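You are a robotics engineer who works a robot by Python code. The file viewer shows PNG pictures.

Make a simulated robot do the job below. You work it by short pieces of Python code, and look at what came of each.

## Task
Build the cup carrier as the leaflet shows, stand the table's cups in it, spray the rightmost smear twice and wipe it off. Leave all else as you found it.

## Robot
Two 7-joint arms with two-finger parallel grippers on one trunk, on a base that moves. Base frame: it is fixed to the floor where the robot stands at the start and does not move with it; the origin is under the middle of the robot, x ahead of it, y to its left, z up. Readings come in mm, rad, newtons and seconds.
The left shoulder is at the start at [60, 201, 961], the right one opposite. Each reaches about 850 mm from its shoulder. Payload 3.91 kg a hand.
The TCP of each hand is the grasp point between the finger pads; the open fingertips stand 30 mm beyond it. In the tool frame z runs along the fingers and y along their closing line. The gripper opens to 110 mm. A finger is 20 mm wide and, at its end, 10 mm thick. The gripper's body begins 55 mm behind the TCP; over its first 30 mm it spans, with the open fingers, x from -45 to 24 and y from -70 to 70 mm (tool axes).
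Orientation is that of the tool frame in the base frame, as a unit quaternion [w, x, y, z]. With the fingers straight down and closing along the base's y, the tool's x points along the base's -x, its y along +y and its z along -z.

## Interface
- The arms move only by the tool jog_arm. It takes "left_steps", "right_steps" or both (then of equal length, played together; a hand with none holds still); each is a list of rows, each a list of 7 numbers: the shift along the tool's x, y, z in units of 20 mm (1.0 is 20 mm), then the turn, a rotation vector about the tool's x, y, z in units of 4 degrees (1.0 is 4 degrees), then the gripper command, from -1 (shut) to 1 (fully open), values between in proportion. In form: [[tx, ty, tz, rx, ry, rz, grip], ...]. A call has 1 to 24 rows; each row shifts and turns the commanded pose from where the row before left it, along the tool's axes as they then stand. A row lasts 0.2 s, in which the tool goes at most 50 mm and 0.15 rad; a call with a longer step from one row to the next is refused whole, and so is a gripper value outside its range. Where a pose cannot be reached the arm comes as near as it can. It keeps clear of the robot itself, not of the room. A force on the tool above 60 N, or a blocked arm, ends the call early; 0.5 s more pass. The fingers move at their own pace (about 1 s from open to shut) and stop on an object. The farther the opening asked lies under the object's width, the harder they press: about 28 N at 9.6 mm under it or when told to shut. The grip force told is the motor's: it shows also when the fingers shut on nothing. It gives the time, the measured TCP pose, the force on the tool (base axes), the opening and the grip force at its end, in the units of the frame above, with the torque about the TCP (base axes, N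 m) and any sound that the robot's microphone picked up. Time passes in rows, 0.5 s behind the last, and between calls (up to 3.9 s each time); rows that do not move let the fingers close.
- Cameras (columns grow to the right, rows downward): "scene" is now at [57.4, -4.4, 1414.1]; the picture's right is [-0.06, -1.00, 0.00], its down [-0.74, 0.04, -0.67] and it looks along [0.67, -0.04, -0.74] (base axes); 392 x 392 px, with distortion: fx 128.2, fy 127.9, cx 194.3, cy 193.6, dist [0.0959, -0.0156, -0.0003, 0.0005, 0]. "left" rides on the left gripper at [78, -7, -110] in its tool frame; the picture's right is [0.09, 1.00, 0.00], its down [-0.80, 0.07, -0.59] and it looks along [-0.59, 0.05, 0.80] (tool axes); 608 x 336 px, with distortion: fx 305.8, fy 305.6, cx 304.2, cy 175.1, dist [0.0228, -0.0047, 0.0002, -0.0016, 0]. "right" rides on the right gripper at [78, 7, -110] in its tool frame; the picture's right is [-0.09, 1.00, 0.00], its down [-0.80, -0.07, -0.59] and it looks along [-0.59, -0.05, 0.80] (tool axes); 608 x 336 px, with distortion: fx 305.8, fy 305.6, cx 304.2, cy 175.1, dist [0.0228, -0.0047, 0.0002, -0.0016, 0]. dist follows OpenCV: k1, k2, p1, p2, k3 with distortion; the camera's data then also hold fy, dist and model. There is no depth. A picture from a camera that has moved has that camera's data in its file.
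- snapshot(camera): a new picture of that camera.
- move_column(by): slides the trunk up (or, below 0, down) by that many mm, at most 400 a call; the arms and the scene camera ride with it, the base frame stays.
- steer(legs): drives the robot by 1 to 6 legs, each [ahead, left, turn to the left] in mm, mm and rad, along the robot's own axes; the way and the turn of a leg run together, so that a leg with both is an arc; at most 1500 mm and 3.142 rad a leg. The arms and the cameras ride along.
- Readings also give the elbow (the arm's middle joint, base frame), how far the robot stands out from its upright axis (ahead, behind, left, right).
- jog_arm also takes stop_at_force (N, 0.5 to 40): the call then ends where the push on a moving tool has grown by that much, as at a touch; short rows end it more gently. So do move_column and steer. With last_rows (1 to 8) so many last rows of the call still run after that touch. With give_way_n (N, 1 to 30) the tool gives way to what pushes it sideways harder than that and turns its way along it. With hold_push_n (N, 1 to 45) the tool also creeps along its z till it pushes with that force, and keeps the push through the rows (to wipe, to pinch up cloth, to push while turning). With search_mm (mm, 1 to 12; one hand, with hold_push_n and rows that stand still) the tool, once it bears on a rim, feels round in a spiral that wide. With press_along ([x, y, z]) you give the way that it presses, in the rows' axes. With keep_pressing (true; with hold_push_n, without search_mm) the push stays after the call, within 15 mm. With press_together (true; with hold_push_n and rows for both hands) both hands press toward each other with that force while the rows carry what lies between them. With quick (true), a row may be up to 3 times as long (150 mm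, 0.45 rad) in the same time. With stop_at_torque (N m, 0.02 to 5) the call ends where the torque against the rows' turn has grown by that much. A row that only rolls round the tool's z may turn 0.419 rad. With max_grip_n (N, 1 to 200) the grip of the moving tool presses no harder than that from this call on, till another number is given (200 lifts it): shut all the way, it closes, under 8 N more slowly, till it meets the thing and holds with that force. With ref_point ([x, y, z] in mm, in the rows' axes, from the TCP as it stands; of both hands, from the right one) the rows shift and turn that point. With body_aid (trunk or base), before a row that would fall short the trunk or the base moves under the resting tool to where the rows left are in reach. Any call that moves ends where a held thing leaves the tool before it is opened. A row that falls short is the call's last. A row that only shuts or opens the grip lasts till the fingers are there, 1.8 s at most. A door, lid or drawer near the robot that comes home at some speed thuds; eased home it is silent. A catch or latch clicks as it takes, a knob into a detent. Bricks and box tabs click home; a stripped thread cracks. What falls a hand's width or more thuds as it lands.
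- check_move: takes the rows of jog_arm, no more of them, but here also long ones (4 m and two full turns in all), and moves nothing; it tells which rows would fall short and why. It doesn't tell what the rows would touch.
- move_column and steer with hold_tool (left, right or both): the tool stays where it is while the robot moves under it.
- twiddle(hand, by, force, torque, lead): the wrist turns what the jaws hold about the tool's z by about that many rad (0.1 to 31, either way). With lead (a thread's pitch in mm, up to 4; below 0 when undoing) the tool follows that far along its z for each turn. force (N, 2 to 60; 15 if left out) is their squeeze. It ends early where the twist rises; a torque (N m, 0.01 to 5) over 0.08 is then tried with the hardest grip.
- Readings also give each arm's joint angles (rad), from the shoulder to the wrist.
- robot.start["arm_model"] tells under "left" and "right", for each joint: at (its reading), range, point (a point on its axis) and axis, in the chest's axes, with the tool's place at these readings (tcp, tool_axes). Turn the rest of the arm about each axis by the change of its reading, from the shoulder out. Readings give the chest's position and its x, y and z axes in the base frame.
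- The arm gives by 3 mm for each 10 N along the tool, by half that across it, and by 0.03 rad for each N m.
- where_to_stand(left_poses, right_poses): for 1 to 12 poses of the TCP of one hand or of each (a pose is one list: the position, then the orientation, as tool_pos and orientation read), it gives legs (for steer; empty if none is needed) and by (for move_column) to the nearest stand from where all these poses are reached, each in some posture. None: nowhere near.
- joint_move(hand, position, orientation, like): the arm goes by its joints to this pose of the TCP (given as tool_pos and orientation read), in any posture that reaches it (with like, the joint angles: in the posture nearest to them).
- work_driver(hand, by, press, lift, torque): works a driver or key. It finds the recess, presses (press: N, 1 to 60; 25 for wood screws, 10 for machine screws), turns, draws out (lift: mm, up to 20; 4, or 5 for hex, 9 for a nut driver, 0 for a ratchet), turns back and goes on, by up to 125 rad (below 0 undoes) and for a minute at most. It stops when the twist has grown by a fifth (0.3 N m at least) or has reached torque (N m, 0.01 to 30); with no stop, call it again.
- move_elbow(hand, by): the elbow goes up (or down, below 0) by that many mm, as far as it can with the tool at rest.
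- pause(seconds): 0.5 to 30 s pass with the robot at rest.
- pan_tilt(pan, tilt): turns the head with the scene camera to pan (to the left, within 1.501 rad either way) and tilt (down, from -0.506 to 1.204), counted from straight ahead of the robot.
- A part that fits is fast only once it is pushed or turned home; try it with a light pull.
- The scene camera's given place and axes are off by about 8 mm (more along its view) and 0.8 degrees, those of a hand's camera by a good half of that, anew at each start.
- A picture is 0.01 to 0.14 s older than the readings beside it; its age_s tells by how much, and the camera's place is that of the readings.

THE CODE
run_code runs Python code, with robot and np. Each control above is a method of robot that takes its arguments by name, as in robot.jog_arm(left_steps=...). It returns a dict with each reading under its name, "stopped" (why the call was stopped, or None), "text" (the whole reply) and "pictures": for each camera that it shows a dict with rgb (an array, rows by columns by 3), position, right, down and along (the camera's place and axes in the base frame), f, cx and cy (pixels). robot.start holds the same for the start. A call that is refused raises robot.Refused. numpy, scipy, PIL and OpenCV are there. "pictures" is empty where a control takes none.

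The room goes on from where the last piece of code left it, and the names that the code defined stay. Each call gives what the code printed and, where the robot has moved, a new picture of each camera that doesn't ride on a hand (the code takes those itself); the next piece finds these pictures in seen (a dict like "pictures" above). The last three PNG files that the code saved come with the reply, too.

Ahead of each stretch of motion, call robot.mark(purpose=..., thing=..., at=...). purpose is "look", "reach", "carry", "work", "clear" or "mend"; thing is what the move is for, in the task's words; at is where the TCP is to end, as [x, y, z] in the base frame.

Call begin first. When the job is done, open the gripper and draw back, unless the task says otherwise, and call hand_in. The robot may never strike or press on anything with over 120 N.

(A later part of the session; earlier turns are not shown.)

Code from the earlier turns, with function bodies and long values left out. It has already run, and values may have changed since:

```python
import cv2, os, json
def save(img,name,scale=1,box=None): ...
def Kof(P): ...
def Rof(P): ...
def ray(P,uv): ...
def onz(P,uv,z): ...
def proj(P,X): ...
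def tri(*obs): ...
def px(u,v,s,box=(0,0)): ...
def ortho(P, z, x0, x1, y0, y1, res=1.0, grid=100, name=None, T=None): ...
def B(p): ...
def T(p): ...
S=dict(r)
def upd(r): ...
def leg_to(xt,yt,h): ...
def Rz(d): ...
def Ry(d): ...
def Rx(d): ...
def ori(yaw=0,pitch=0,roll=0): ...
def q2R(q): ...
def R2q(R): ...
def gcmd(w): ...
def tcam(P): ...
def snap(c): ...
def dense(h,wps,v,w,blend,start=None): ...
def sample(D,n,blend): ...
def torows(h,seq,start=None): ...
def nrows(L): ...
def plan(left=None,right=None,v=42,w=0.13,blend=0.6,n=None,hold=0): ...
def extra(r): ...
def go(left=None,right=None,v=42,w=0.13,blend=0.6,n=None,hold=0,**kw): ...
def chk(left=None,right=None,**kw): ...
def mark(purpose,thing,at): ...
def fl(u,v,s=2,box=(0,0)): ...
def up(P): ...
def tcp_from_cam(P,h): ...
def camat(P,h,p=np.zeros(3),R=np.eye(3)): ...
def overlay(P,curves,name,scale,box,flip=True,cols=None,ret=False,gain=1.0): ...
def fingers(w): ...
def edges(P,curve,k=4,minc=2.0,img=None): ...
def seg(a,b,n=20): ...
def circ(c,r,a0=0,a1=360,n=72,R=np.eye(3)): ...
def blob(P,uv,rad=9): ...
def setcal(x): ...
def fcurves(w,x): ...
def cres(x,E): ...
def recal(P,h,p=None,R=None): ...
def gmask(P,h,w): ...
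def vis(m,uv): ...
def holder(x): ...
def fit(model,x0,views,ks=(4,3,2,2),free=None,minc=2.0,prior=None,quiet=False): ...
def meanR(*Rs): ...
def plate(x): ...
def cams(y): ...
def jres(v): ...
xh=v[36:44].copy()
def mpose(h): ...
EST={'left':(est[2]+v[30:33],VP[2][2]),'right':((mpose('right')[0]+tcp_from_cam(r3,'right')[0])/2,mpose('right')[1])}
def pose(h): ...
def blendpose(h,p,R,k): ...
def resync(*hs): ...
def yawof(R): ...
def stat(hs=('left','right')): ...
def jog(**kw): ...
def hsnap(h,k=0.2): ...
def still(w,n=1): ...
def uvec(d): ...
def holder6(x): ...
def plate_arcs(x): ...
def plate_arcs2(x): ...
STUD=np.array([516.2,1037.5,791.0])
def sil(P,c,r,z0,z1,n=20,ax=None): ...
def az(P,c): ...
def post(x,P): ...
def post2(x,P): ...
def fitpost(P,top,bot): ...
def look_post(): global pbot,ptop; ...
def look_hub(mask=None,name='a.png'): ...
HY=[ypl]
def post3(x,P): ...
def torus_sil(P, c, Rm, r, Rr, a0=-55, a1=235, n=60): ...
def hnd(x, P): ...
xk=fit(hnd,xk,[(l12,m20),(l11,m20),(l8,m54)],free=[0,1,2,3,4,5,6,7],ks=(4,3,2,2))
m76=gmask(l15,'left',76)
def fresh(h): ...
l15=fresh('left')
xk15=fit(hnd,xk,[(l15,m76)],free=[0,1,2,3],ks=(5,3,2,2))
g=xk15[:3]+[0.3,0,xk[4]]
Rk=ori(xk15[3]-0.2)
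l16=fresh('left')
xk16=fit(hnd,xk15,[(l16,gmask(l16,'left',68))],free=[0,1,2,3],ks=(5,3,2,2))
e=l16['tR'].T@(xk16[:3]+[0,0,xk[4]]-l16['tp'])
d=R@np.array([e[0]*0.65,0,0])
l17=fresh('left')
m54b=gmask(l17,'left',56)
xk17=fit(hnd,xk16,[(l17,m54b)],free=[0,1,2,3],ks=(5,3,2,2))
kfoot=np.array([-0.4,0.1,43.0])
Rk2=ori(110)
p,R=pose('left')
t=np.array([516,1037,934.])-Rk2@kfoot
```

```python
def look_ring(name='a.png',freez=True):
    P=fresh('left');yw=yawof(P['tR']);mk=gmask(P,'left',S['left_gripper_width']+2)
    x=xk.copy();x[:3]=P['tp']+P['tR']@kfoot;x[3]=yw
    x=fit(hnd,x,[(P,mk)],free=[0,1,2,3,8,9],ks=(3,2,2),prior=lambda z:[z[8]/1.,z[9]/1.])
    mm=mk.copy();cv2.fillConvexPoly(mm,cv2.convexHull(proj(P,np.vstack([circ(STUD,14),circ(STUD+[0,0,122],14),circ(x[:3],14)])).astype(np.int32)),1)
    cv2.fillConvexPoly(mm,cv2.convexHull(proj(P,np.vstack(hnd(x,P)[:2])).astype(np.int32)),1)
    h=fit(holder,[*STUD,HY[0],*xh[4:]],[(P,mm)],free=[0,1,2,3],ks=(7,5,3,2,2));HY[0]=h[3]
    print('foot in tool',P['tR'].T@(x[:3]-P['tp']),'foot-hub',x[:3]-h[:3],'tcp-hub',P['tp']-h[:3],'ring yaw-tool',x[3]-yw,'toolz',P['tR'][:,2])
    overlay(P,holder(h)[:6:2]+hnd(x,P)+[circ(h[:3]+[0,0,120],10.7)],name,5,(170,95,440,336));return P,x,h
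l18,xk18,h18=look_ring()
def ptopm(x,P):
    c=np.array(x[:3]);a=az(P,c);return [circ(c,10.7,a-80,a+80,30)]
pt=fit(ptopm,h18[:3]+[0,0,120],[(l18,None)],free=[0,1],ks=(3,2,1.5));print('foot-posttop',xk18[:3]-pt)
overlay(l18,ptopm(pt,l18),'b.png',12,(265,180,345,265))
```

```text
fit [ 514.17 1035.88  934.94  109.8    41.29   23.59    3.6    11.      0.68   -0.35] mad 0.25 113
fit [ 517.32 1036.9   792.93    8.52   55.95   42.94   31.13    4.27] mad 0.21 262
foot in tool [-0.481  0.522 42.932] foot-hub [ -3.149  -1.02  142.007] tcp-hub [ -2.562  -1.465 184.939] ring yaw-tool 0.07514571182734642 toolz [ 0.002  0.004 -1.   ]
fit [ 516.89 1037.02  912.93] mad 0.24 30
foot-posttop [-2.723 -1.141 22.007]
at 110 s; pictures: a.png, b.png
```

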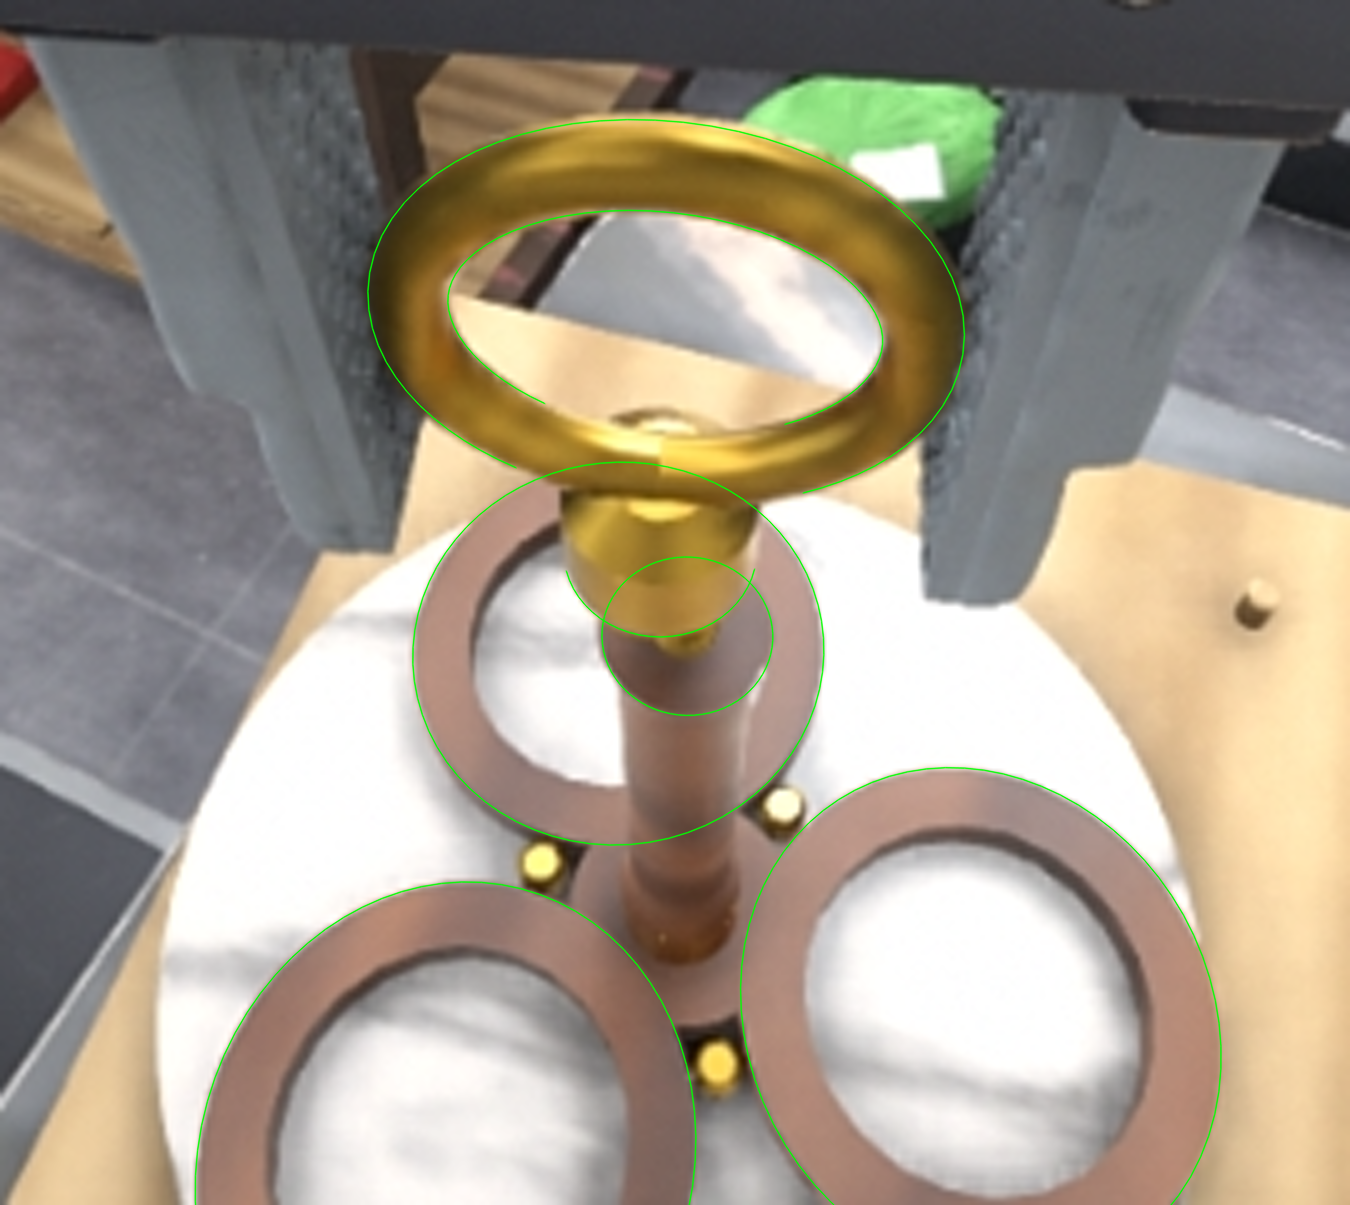

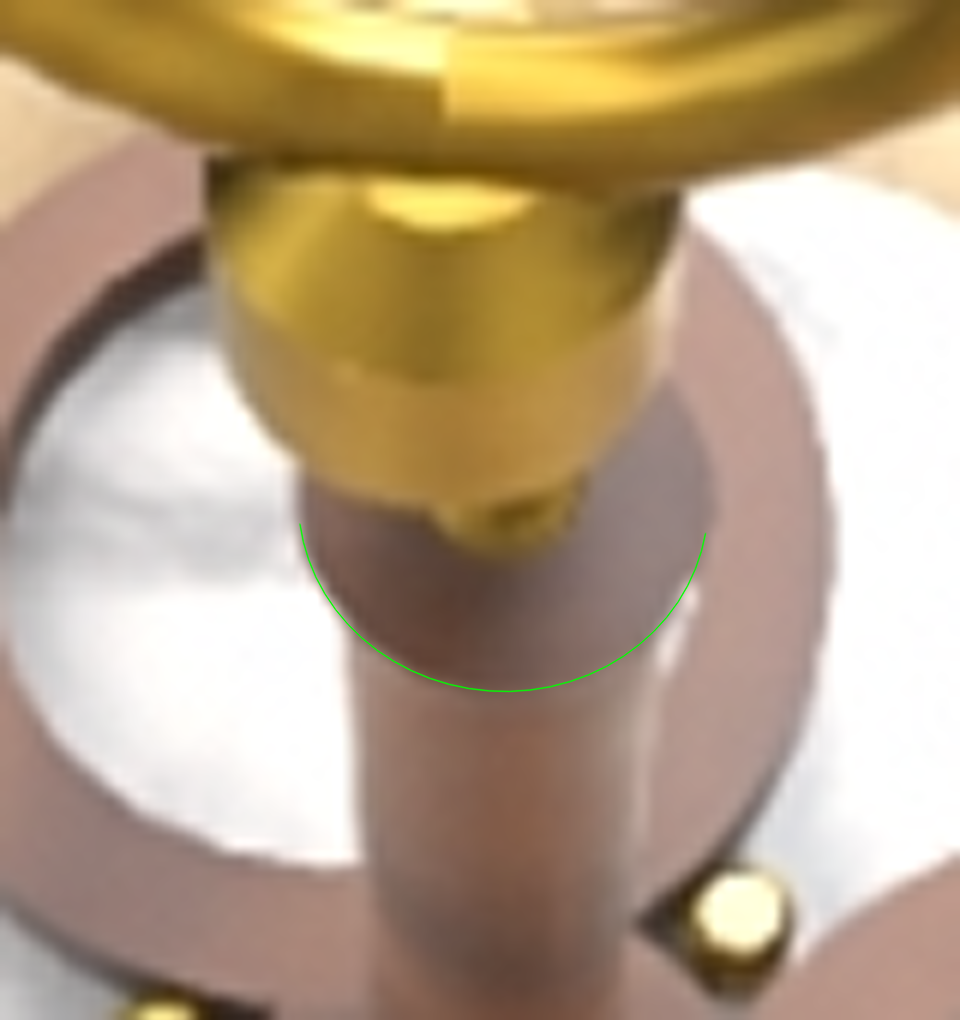

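```python
p,R=pose('left');d=np.array([1.5,0.7,0])
go(left=[(p+d+[0,0,-9],R,0)],v=3,hold=1)
l19,xk19,h19=look_ring()
pt=fit(ptopm,h19[:3]+[0,0,120],[(l19,None)],free=[0,1],ks=(3,2,1.5));print('foot-posttop',xk19[:3]-pt)
```

```text
>> left joints allow a turn about the tool's z of: [5.411, -0.698]
left p [ 515.5 1037.1  967.2] est [ 516.1 1036.4  968.5] z [ 0.     0.004 -1.   ] yaw 109.7 w 53.3 gf 28.3 F [ 0.5  0.2 -1.6] Tq [-0.02  0.05 -0.03] q [-0.616, 0.169, -0.368, 1.883, -0.302, 1.203, 2.297]
t 111.0 stopped None chest [135.7 860.2 960.4]
fit [ 515.68 1036.8   925.06  109.76   41.29   23.59    3.6    11.      0.72   -0.37] mad 0.26 113
fit [ 517.58 1037.1   792.45    8.5    55.95   42.94   31.13    4.27] mad 0.02 267
foot in tool [-0.369  0.482 42.782] foot-hub [ -1.903  -0.303 132.608] tcp-hub [ -1.362  -0.655 175.389] ring yaw-tool 0.113791761051246 toolz [ 0.001  0.004 -1.   ]
fit [ 517.44 1037.21  912.45] mad 0.22 30
foot-posttop [-1.754 -0.41  12.608]
at 111 s; pictures: scene, a.png
```

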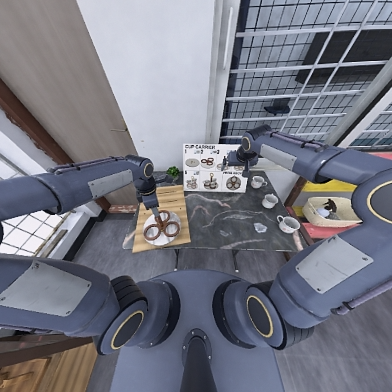

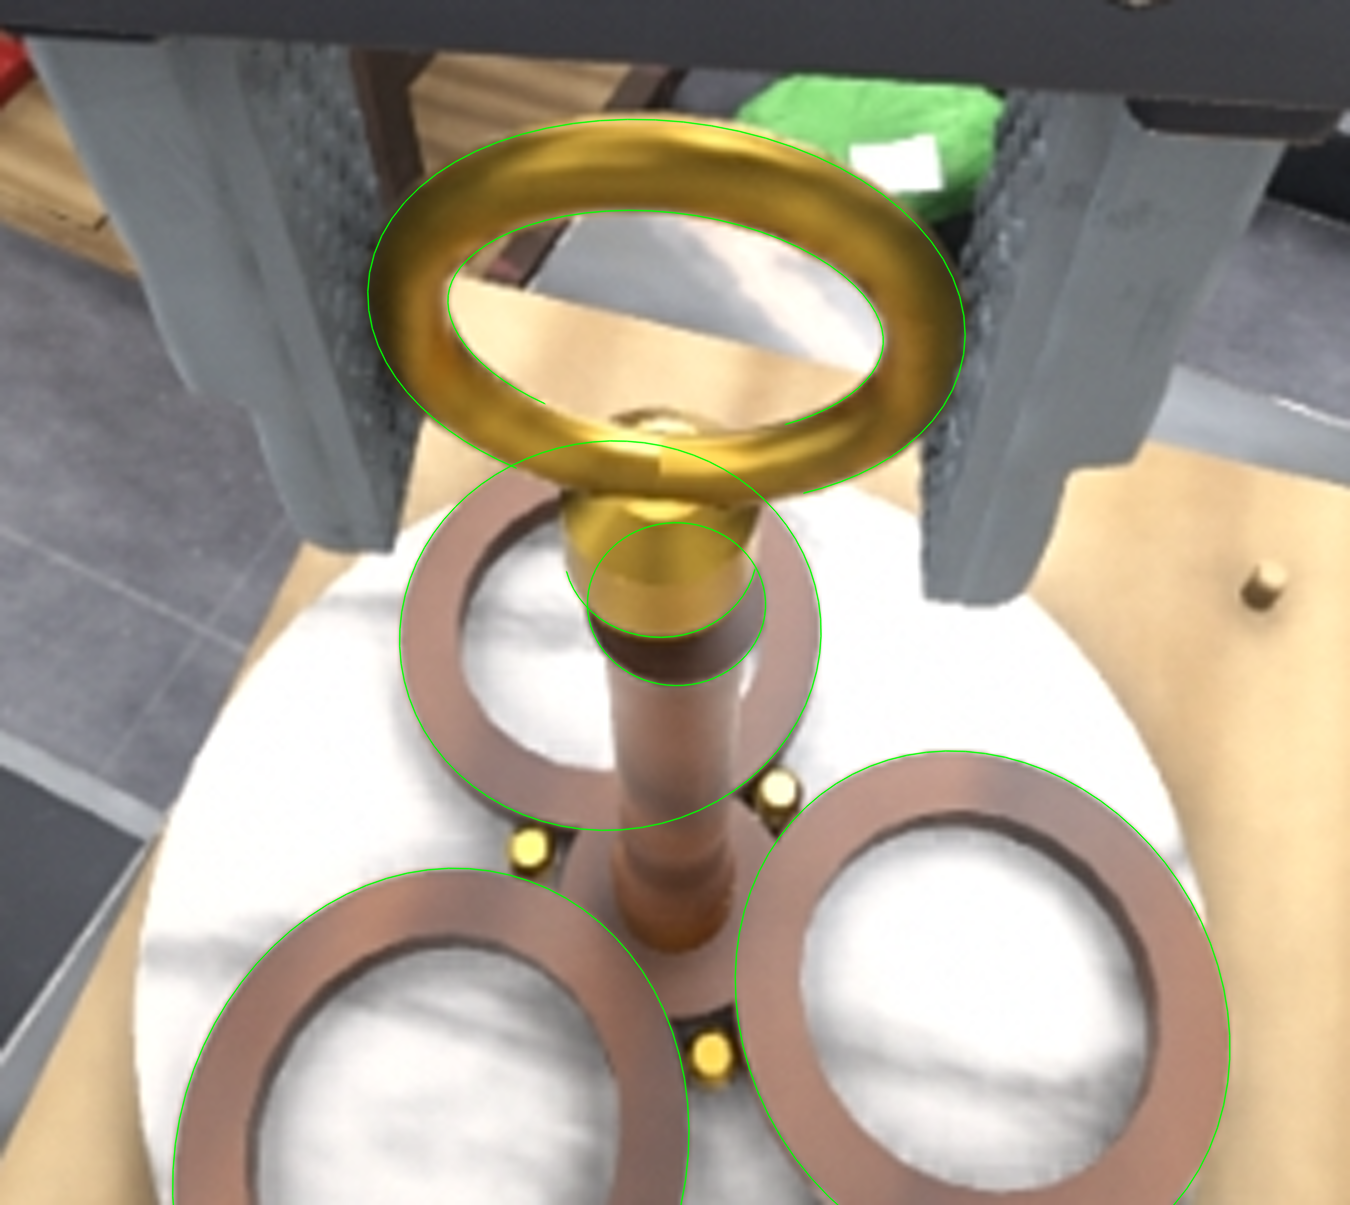

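```python
p,R=pose('left');d=np.array([1.5,0.4,0])
go(left=[(p+d+[0,0,-0.5],R,0,1.2),(p+d+[0,0,-13],R,0)],v=1.5,blend=0.2,stop_at_force=5)
l20,xk20,h20=look_ring()
```

```text
>> left joints allow a turn about the tool's z of: [5.411, -0.698]
  >> stopped in row 7 (left hand): the force on the tool changed by as much as was asked; the commanded pose now lies on the row's line, as far along as the tool got
left p [ 517.3 1035.4  961. ] est [ 517.3 1035.4  961. ] z [ 0.005  0.004 -1.   ] yaw 109.8 w 53.3 gf 27.8 F [-2.9 -0.2 -0.7] Tq [ 0.06 -0.19  0.04] q [-0.611, 0.18, -0.37, 1.894, -0.304, 1.18, 2.295]
t 112.9 stopped stopped in row 7 (left hand): the force on the tool changed by as much as was asked; the commanded pose now lies on the row's line, as far along as the tool got chest [136.7 860.  961.3]
fit [ 517.41 1035.33  918.34  109.98   41.29   23.59    3.6    11.      0.31    0.09] mad 0.26 113
fit [ 517.69 1035.43  791.84    8.55   55.95   42.94   31.13    4.27] mad 0.01 273
foot in tool [-0.014  0.339 42.8  ] foot-hub [ -0.277  -0.101 126.499] tcp-hub [ -0.193  -0.209 169.3  ] ring yaw-tool 0.28193612155111225 toolz [ 0.006  0.005 -1.   ]
at 113 s; pictures: scene, a.png
```

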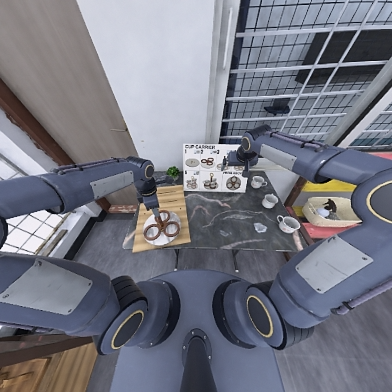

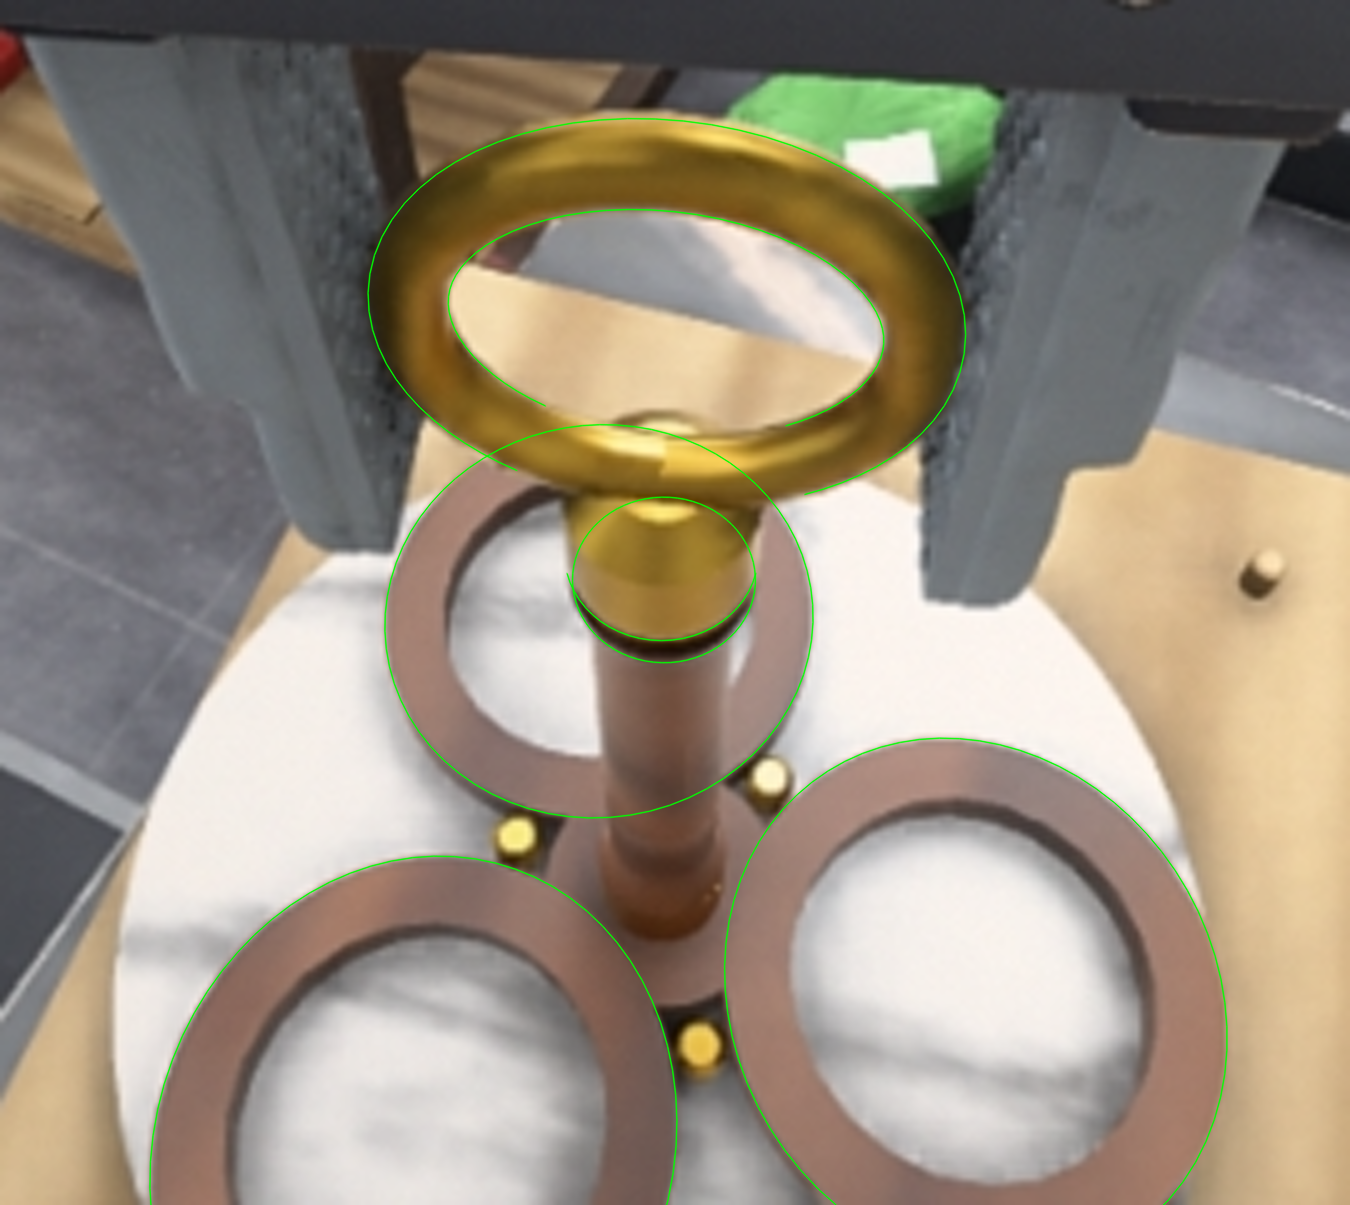

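```python
def rollrows(deg,w,step=22,ease=True):
    n=int(np.ceil(abs(deg)/step+ (1 if ease else 0)));wt=np.ones(n)
    if ease: wt[0]=wt[-1]=0.5
    return [[0,0,0,0,0,float(a/4),gcmd(w)] for a in deg*wt/wt.sum()]
p,R=pose('left');mark('work','ring handle',p-[0,0,5])
first=torows('left',[(p+[-0.4,0,0],meanR(R,ori(yawof(R))),0)])
r=jog(left_steps=first+rollrows(230,0,18),hold_push_n=5,stop_at_torque=0.15)
l21,xk21,h21=look_ring()
```

```text
>> left joints allow a turn about the tool's z of: [1.396, -4.712]
left p [ 518.1 1038.   959.8] est [ 518.1 1038.   959.8] z [-0.002  0.006 -1.   ] yaw -119.9 w 53.3 gf 27.5 F [-0.7  4.1  4.6] Tq [0.03 0.2  0.05] q [-0.236, 0.173, 0.044, 1.89, -0.374, 1.204, -1.648]
t 116.4 stopped None chest [136.9 860.3 961.4]
fit [ 518.38 1038.11  919.68 -119.44   41.29   23.59    3.6    11.     -0.11   -0.16] mad 0.26 112
fit [ 518.38 1037.07  792.77    7.97   55.95   42.94   31.13    4.27] mad 0.01 262
foot in tool [ 0.408 -0.044 41.278] foot-hub [  0.004   1.037 126.915] tcp-hub [ -0.086   0.41  168.19 ] ring yaw-tool 0.4909201337872986 toolz [-0.002  0.006 -1.   ]
at 116 s; pictures: scene, a.png
```

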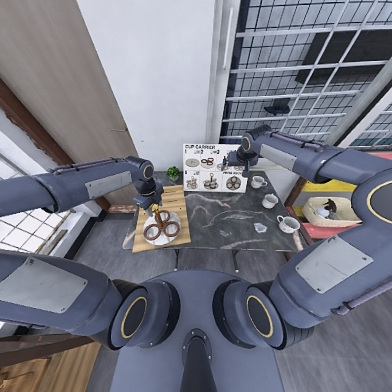

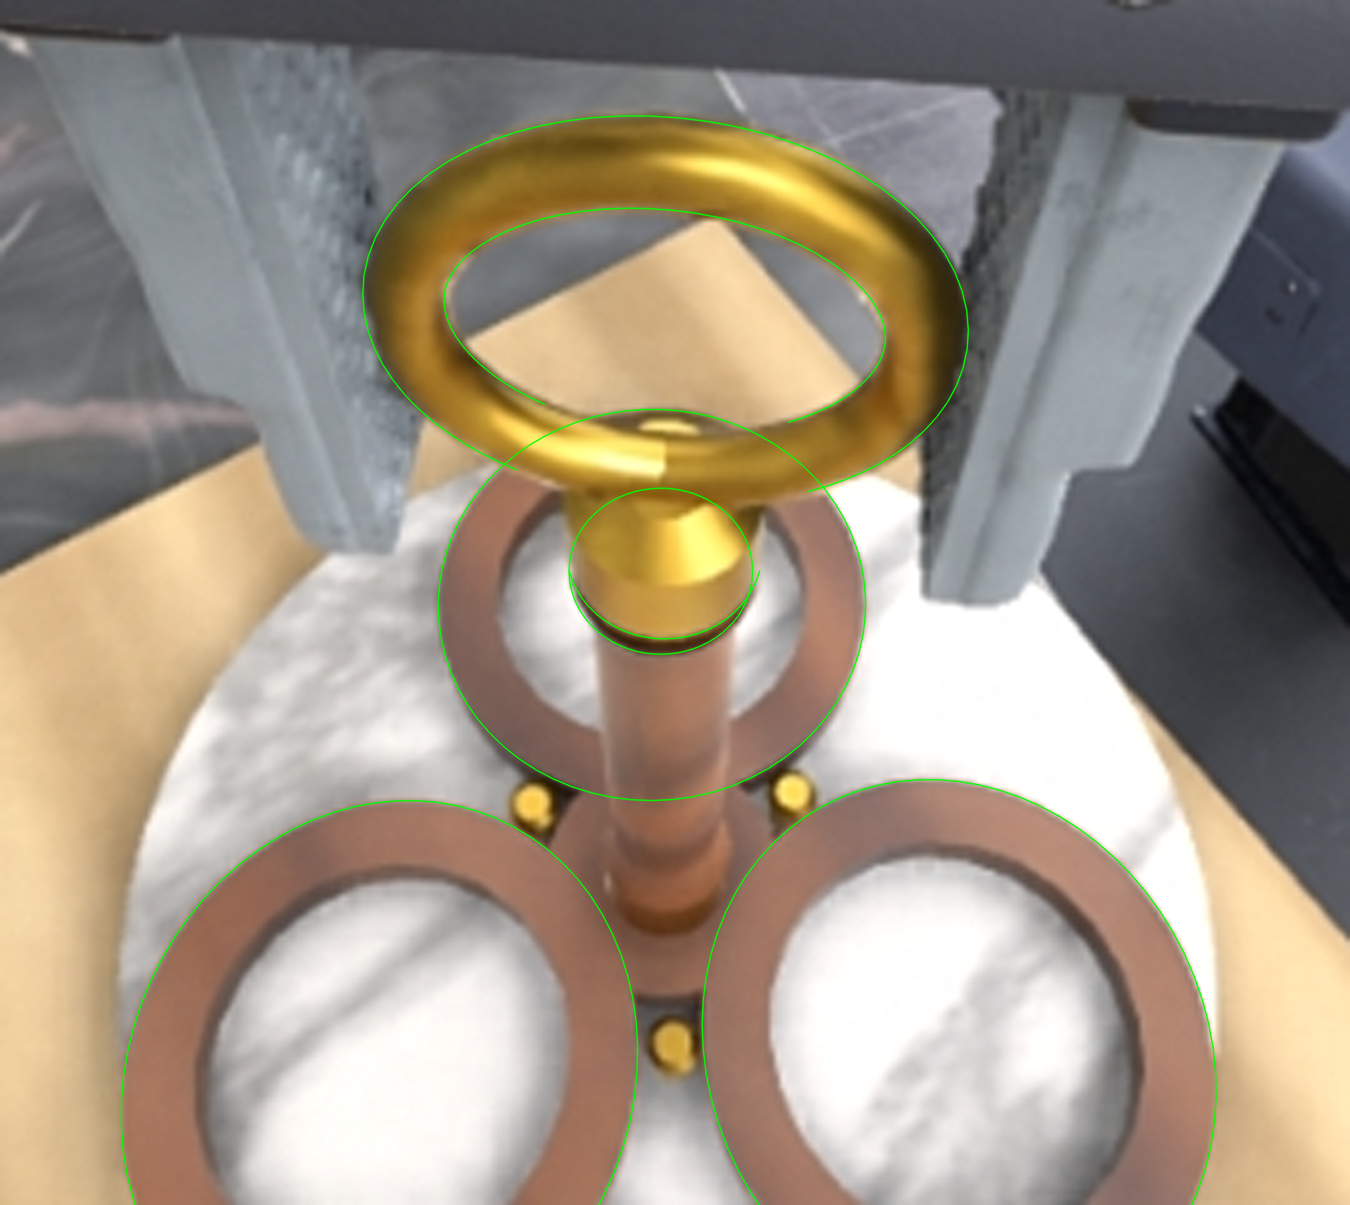

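```python
def windback():
    jog(left_steps=still(70)+rollrows(-180,70,22.5))
def stroke(step=20,tq=0.12):
    P,x,h=look_ring();p,R=pose('left')
    d=np.array([h[0]-p[0],h[1]-p[1],0])*0.7;d[2]=np.clip((x[2]+42.5-p[2]),-1.5,1.5)
    Rn=meanR(R,ori(x[3]))
    return jog(left_steps=torows('left',[(p+d,Rn,62)])+still(0)+rollrows(180,0,step),hold_push_n=3,stop_at_torque=tq)
windback();r=stroke()
l22,xk22,h22=look_ring()
```

```text
>> left joints allow a turn about the tool's z of: [4.538, -1.571]
left p [ 516.  1036.1  957.7] est [ 517.7 1037.1  960.1] z [-0.002  0.003 -1.   ] yaw 60.1 w 70.2 gf 0.1 F [0.4 0.7 0.1] Tq [0.01 0.01 0.  ] q [-0.473, 0.175, -0.22, 1.897, -0.33, 1.183, 1.454]
t 119.7 stopped None chest [137.1 860.  961.3]
fit [ 516.37 1035.29  919.     60.2    41.29   23.59    3.6    11.      0.19   -0.27] mad 0.28 136
fit [ 517.05 1035.82  792.      8.15   55.95   42.94   31.13    4.27] mad 0.02 264
foot in tool [ 0.697 -0.531 40.178] foot-hub [ -0.677  -0.528 127.   ] tcp-hub [ -0.717   0.219 167.181] ring yaw-tool 0.12265006691350777 toolz [-0.002  0.003 -1.   ]
  >> left joints allow a turn about the tool's z of: [1.396, -4.712]
left p [ 518.5 1037.2  958.5] est [ 518.5 1037.2  958.5] z [ 0.003 -0.    -1.   ] yaw -120.1 w 53.0 gf 27.7 F [3.  3.5 1.8] Tq [0.   0.   0.05] q [-0.194, 0.169, 0.089, 1.895, -0.38, 1.201, -1.644]
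t 123.5 stopped None chest [136.3 859.6 960.8]
fit [ 517.89 1038.56  918.34 -119.47   41.29   23.59    3.6    11.     -0.13   -0.37] mad 0.35 111
fit [ 517.84 1037.25  792.07    7.98   55.95   42.94   31.13    4.27] mad 0.02 265
foot in tool [ 0.526 -0.263 41.44 ] foot-hub [  0.045   1.311 126.272] tcp-hub [ -0.056   0.694 167.712] ring yaw-tool 0.7468296450906422 toolz [ 0.002  0.001 -1.   ]
at 124 s; pictures: scene, a.png
```

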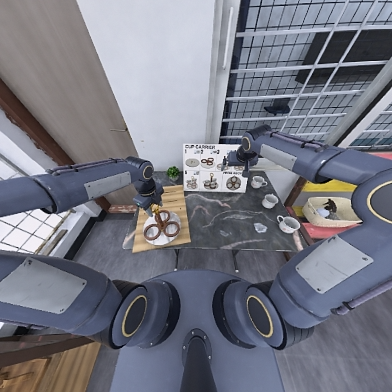

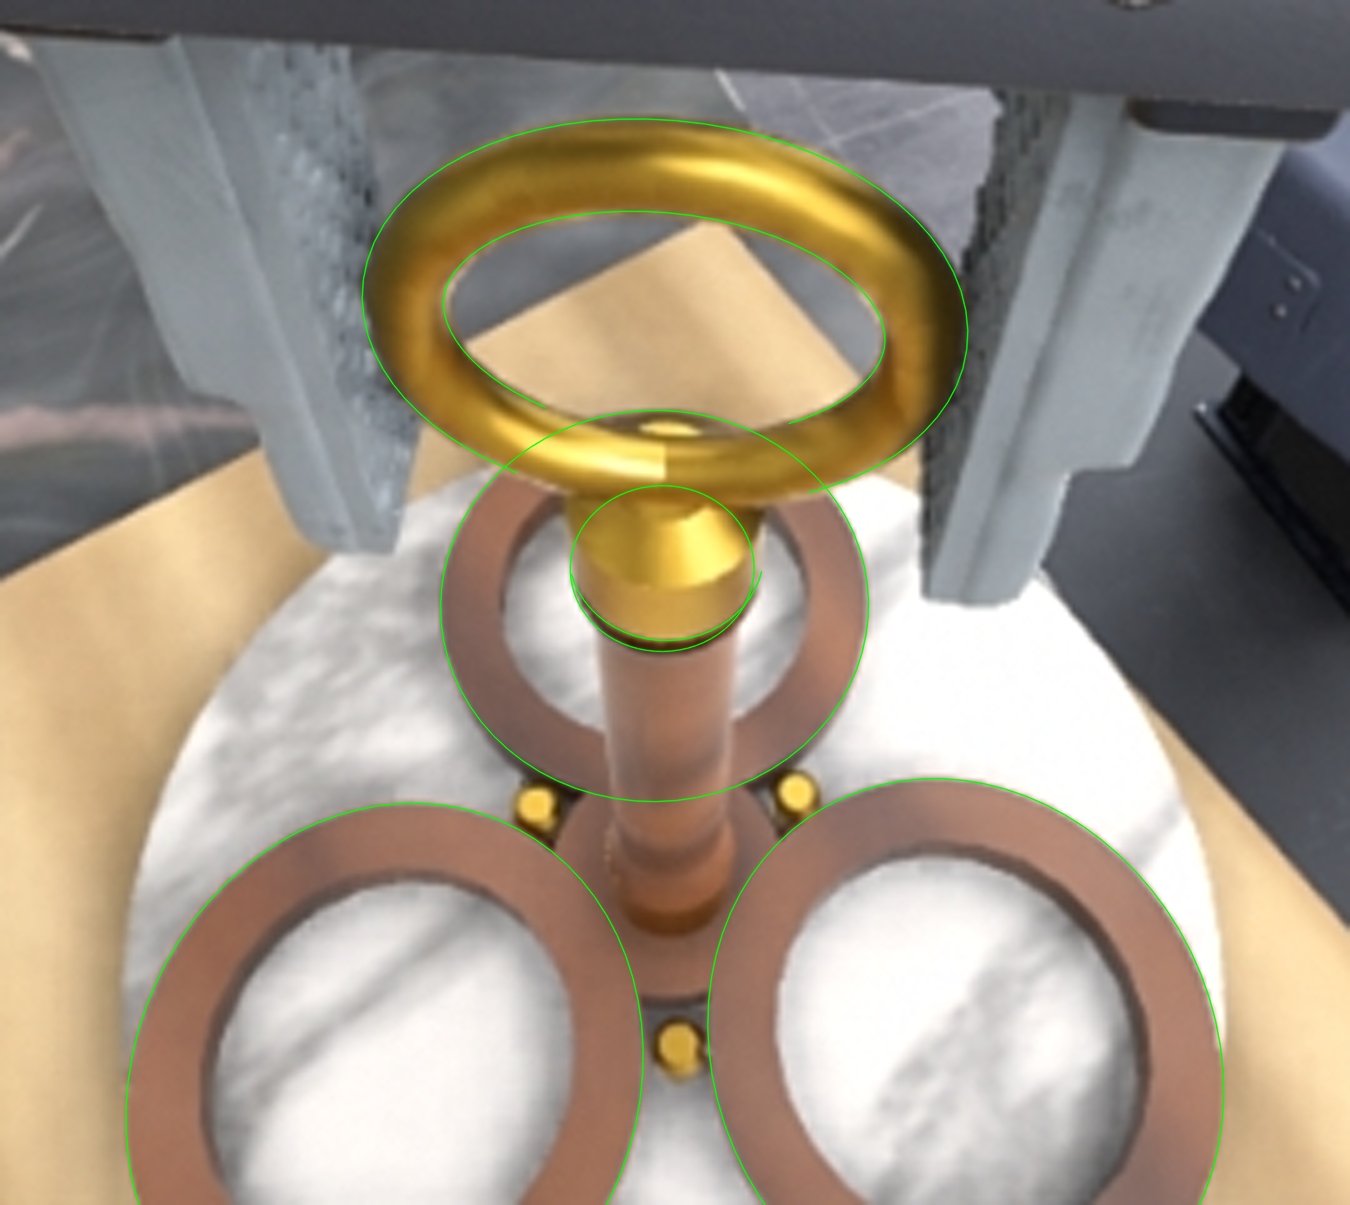

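```python
import io,contextlib
for i in range(7):
    y0=HY[0]
    with contextlib.redirect_stdout(io.StringIO()) as buf:
        windback();r=stroke(step=18)
        P,x,h=look_ring()
    L=buf.getvalue().split('\n');print(i,[l for l in L if l.startswith('left p')][-1],'\n  ',L[-2],'\n  hub',h[:4],r['stopped'],[l for l in L if '>>' in l and 'allow' not in l])
    if r['stopped'] or abs(HY[0]-y0)>1.5 or abs(T(S['left_torque'])[2])>0.15: break
```

```text
0 left p [ 518.  1037.1  961.1] est [ 518.  1037.1  961.1] z [ 0.002  0.001 -1.   ] yaw -120.1 w 53.0 gf 27.6 F [0.  2.8 5.6] Tq [-0.    0.02  0.  ] q [-0.161, 0.173, 0.126, 1.895, -0.387, 1.201, -1.639] 
   foot in tool [ 1.093 -0.253 40.835] foot-hub [ -0.056   1.341 125.862] tcp-hub [ -0.452   0.23  166.695] ring yaw-tool 0.2475909901166773 toolz [ 0.002  0.001 -1.   ] 
  hub [ 518.992 1036.468  793.303    7.975] None []
1 left p [ 517.9 1036.4  959.2] est [ 517.9 1036.4  959.2] z [-0.003  0.    -1.   ] yaw -119.8 w 53.1 gf 28.0 F [-0.3  4.4  1.4] Tq [ 0.05 -0.01  0.  ] q [-0.136, 0.178, 0.154, 1.892, -0.389, 1.204, -1.628] 
   foot in tool [ 0.684 -0.101 41.073] foot-hub [ -0.061   0.908 125.089] tcp-hub [ -0.191   0.234 166.162] ring yaw-tool 0.263290567784523 toolz [-0.003  0.001 -1.   ] 
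  hub [ 518.077 1036.709  793.452    7.927] None []
2 left p [ 518.9 1036.4  957.9] est [ 518.9 1036.4  957.9] z [ 0.001 -0.002 -1.   ] yaw -120.1 w 53.0 gf 28.7 F [0.3 2.8 0.8] Tq [-0.03 -0.03  0.05] q [-0.12, 0.175, 0.171, 1.895, -0.393, 1.203, -1.632] 
   foot in tool [ 0.94  -0.237 42.507] foot-hub [ -0.227   1.019 124.026] tcp-hub [ -0.58    0.105 166.532] ring yaw-tool 0.07918363646217585 toolz [ 0.002 -0.    -1.   ] 
  hub [ 519.488 1036.63   792.044    8.05 ] None []
3 left p [ 518.  1036.8  958.6] est [ 518.  1036.8  958.6] z [ 0.  0. -1.] yaw -120.5 w 53.1 gf 28.2 F [-0.1  3.1  2.3] Tq [-0.05 -0.03  0.05] q [-0.108, 0.178, 0.187, 1.894, -0.396, 1.206, -1.634] 
   foot in tool [ 0.931 -0.119 42.971] foot-hub [ -0.285   0.902 123.354] tcp-hub [ -0.643   0.002 166.325] ring yaw-tool 0.16184082875697925 toolz [-0.     0.001 -1.   ] 
  hub [ 518.928 1036.898  792.722    7.895] None []
4 left p [ 518.8 1036.3  957.1] est [ 518.8 1036.3  957.1] z [ 0.002  0.001 -1.   ] yaw -120.1 w 53.0 gf 28.3 F [0.  2.7 2.6] Tq [-0.   -0.03 -0.01] q [-0.093, 0.178, 0.204, 1.899, -0.403, 1.199, -1.623] 
   foot in tool [ 0.843 -0.261 41.798] foot-hub [  0.057   0.867 123.027] tcp-hub [ -0.183  -0.112 164.822] ring yaw-tool 0.014006412385640488 toolz [ 0.001  0.003 -1.   ] 
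  hub [ 519.037 1036.838  792.612    8.062] None []
5 left p [ 518.  1035.7  955.3] est [ 518.  1035.7  955.3] z [-0.002 -0.001 -1.   ] yaw 59.9 w 53.1 gf 27.8 F [-0.3  0.5  0.6] Tq [ 0.01 -0.02 -0.01] q [-0.356, 0.178, -0.094, 1.901, -0.347, 1.18, 1.466] 
   foot in tool [ 0.964 -0.26  40.459] foot-hub [ -0.414  -0.751 123.621] tcp-hub [ -0.089   0.256 164.078] ring yaw-tool -0.3201574093324311 toolz [-0.002 -0.001 -1.   ] 
  hub [ 518.343 1035.716  792.663    8.202] stopped in row 2 (left hand): the torque grew by the amount asked; the commanded pose is now the measured one ['  >> stopped in row 2 (left hand): the torque grew by the amount asked; the commanded pose is now the measured one']
at 164 s; pictures: scene, a.png
```

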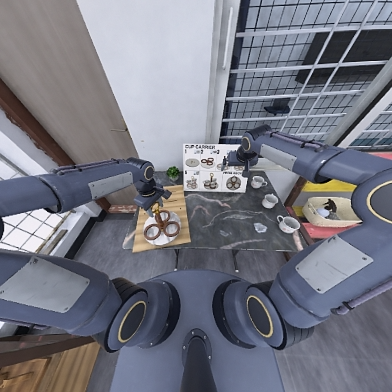

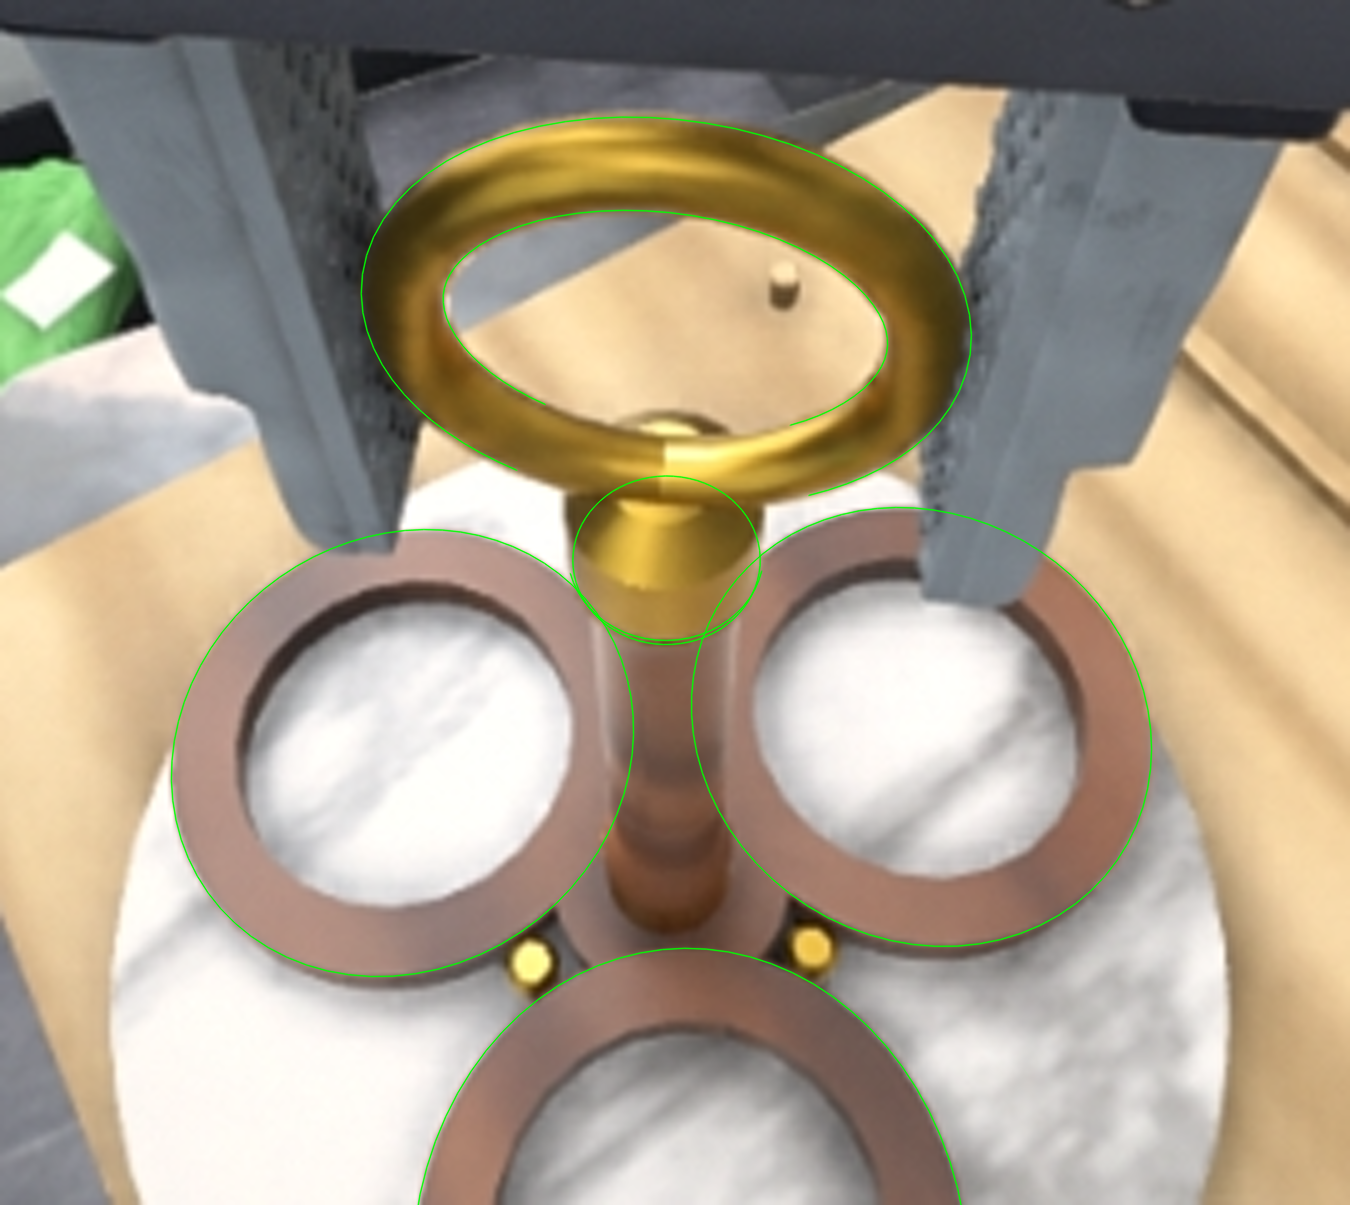

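```python
r=jog(left_steps=rollrows(180,0,9),hold_push_n=4,stop_at_torque=0.2)
P,x,h=look_ring()
```

```text
>> left joints allow a turn about the tool's z of: [2.443, -3.665]
  >> stopped in row 16 (left hand): the torque grew by the amount asked; the commanded pose is now the measured one
left p [ 518.2 1037.6  956.3] est [ 518.2 1037.6  956.3] z [-0.002  0.001 -1.   ] yaw -64.5 w 53.1 gf 27.9 F [-1.4  0.6 -0.2] Tq [-0.03 -0.04 -0.1 ] q [-0.169, 0.178, 0.113, 1.901, -0.386, 1.192, -0.668]
t 167.8 stopped stopped in row 16 (left hand): the torque grew by the amount asked; the commanded pose is now the measured one chest [136.  859.5 960.7]
fit [ 518.06 1036.63  913.48  -64.44   41.29   23.59    3.6    11.     -0.05    0.09] mad 0.25 113
fit [ 518.51 1036.54  792.7     8.16   55.95   42.94   31.13    4.27] mad 0.24 250
foot in tool [-0.085 -0.09  42.856] foot-hub [ -0.452   0.091 120.779] tcp-hub [ -0.336   0.165 163.635] ring yaw-tool 0.10876014709209869 toolz [-0.002  0.001 -1.   ]
at 168 s; pictures: scene, a.png
```

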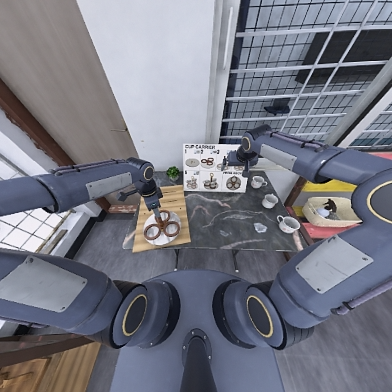

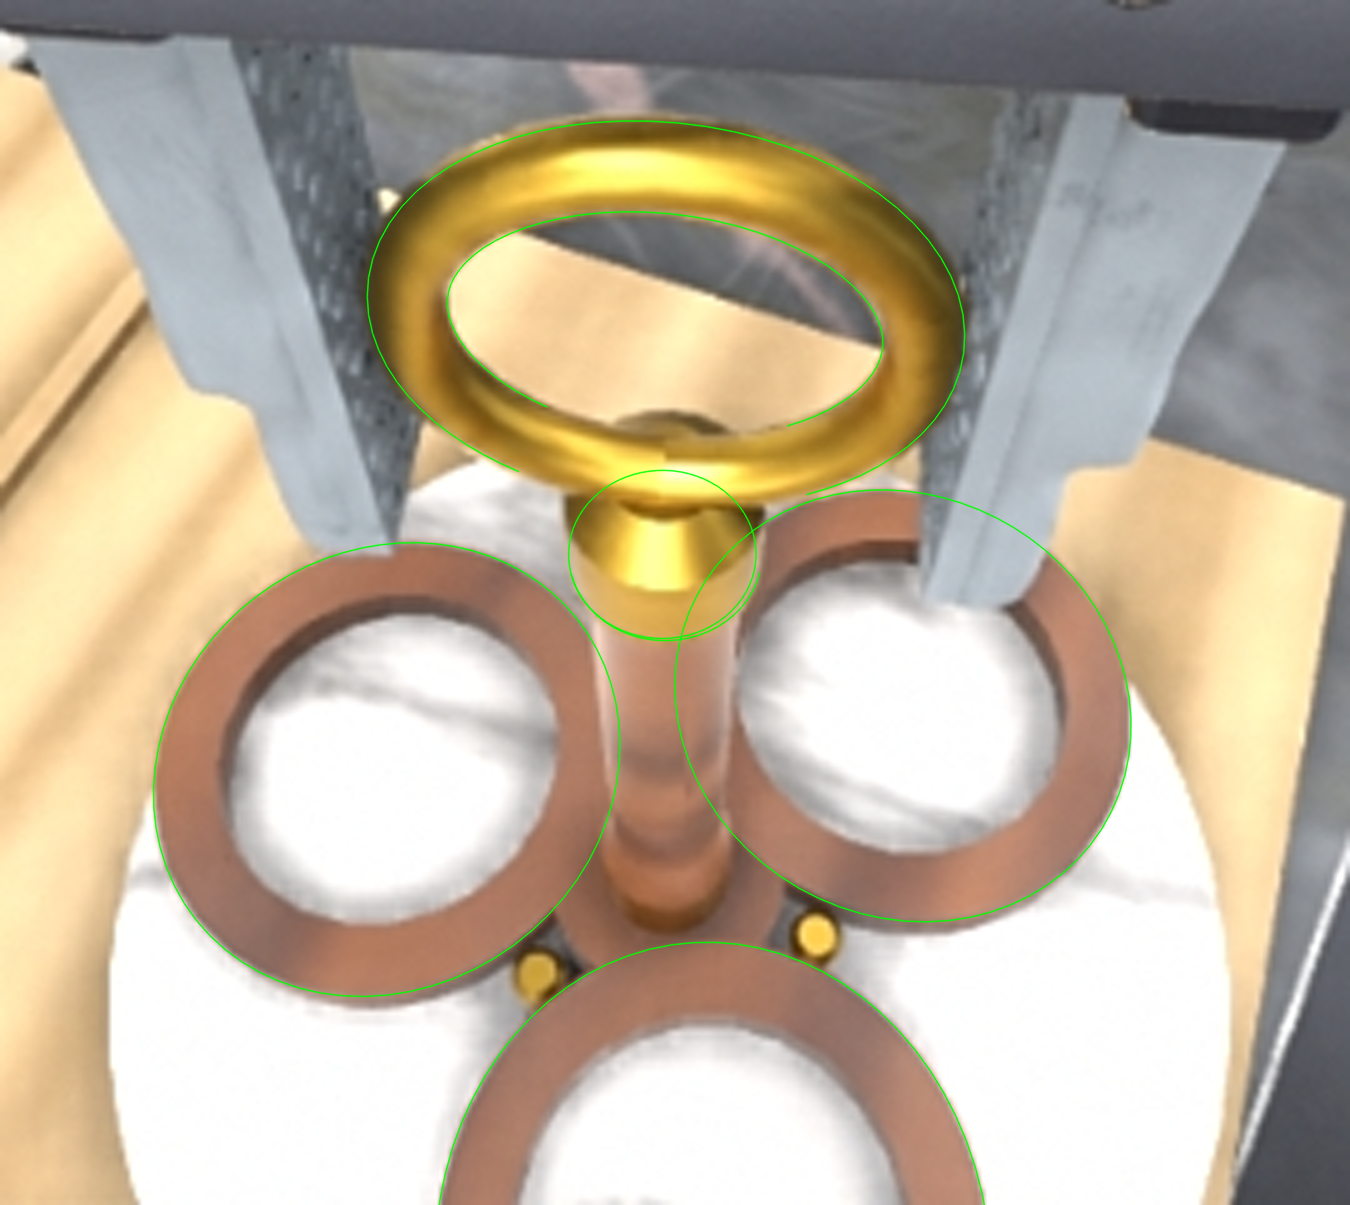

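```python
r=jog(left_steps=rollrows(8,0,1.0,ease=False),stop_at_torque=0.33)
P,x,h=look_ring()
r=jog(left_steps=[[0,0,-0.04,0,0,0,-1]]*2+still(0,2))
P,x,h=look_ring()
```

```text
>> left joints allow a turn about the tool's z of: [2.269, -3.84]
left p [ 518.2 1037.7  956.2] est [ 518.2 1036.9  956.3] z [-0.003 -0.001 -1.   ] yaw -71.8 w 53.1 gf 27.8 F [ 0.7 -0.  -0.7] Tq [ 0.   -0.08  0.24] q [-0.159, 0.178, 0.126, 1.901, -0.387, 1.192, -0.794]
t 170.7 stopped None chest [136.  859.5 960.7]
fit [ 518.23 1036.72  913.08  -71.85   41.29   23.59    3.6    11.     -0.09    0.03] mad 0.24 114
fit [ 518.48 1036.55  792.55    8.15   55.95   42.94   31.13    4.27] mad 0.25 245
foot in tool [-0.236 -0.011 43.086] foot-hub [ -0.256   0.166 120.536] tcp-hub [ -0.22    0.409 163.621] ring yaw-tool -0.034234190774512285 toolz [-0.002 -0.    -1.   ]
  >> left_mean force: [0.16, -0.47, -0.26]
  >> right_mean force: [0.07, 0.16, -0.13]
  >> left joints allow a turn about the tool's z of: [2.269, -3.84]
left p [ 518.2 1037.6  956.3] est [ 518.3 1037.1  957.4] z [-0.003 -0.001 -1.   ] yaw -72.0 w 53.1 gf 28.0 F [ 0.   1.5 -2. ] Tq [-0.01 -0.09  0.13] q [-0.159, 0.178, 0.127, 1.901, -0.387, 1.194, -0.796]
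t 172.0 stopped None chest [136.2 859.5 960.8]
fit [ 517.53 1036.31  913.28  -72.09   41.29   23.59    3.6    11.     -0.09    0.07] mad 0.26 114
fit [ 517.76 1036.23  792.67    8.06   55.95   42.94   31.13    4.27] mad 0.25 248
foot in tool [-0.212 -0.003 43.041] foot-hub [ -0.236   0.082 120.613] tcp-hub [ -0.188   0.249 163.654] ring yaw-tool -0.009189722610230433 toolz [-0.003  0.001 -1.   ]
at 172 s; pictures: scene, a.png
```

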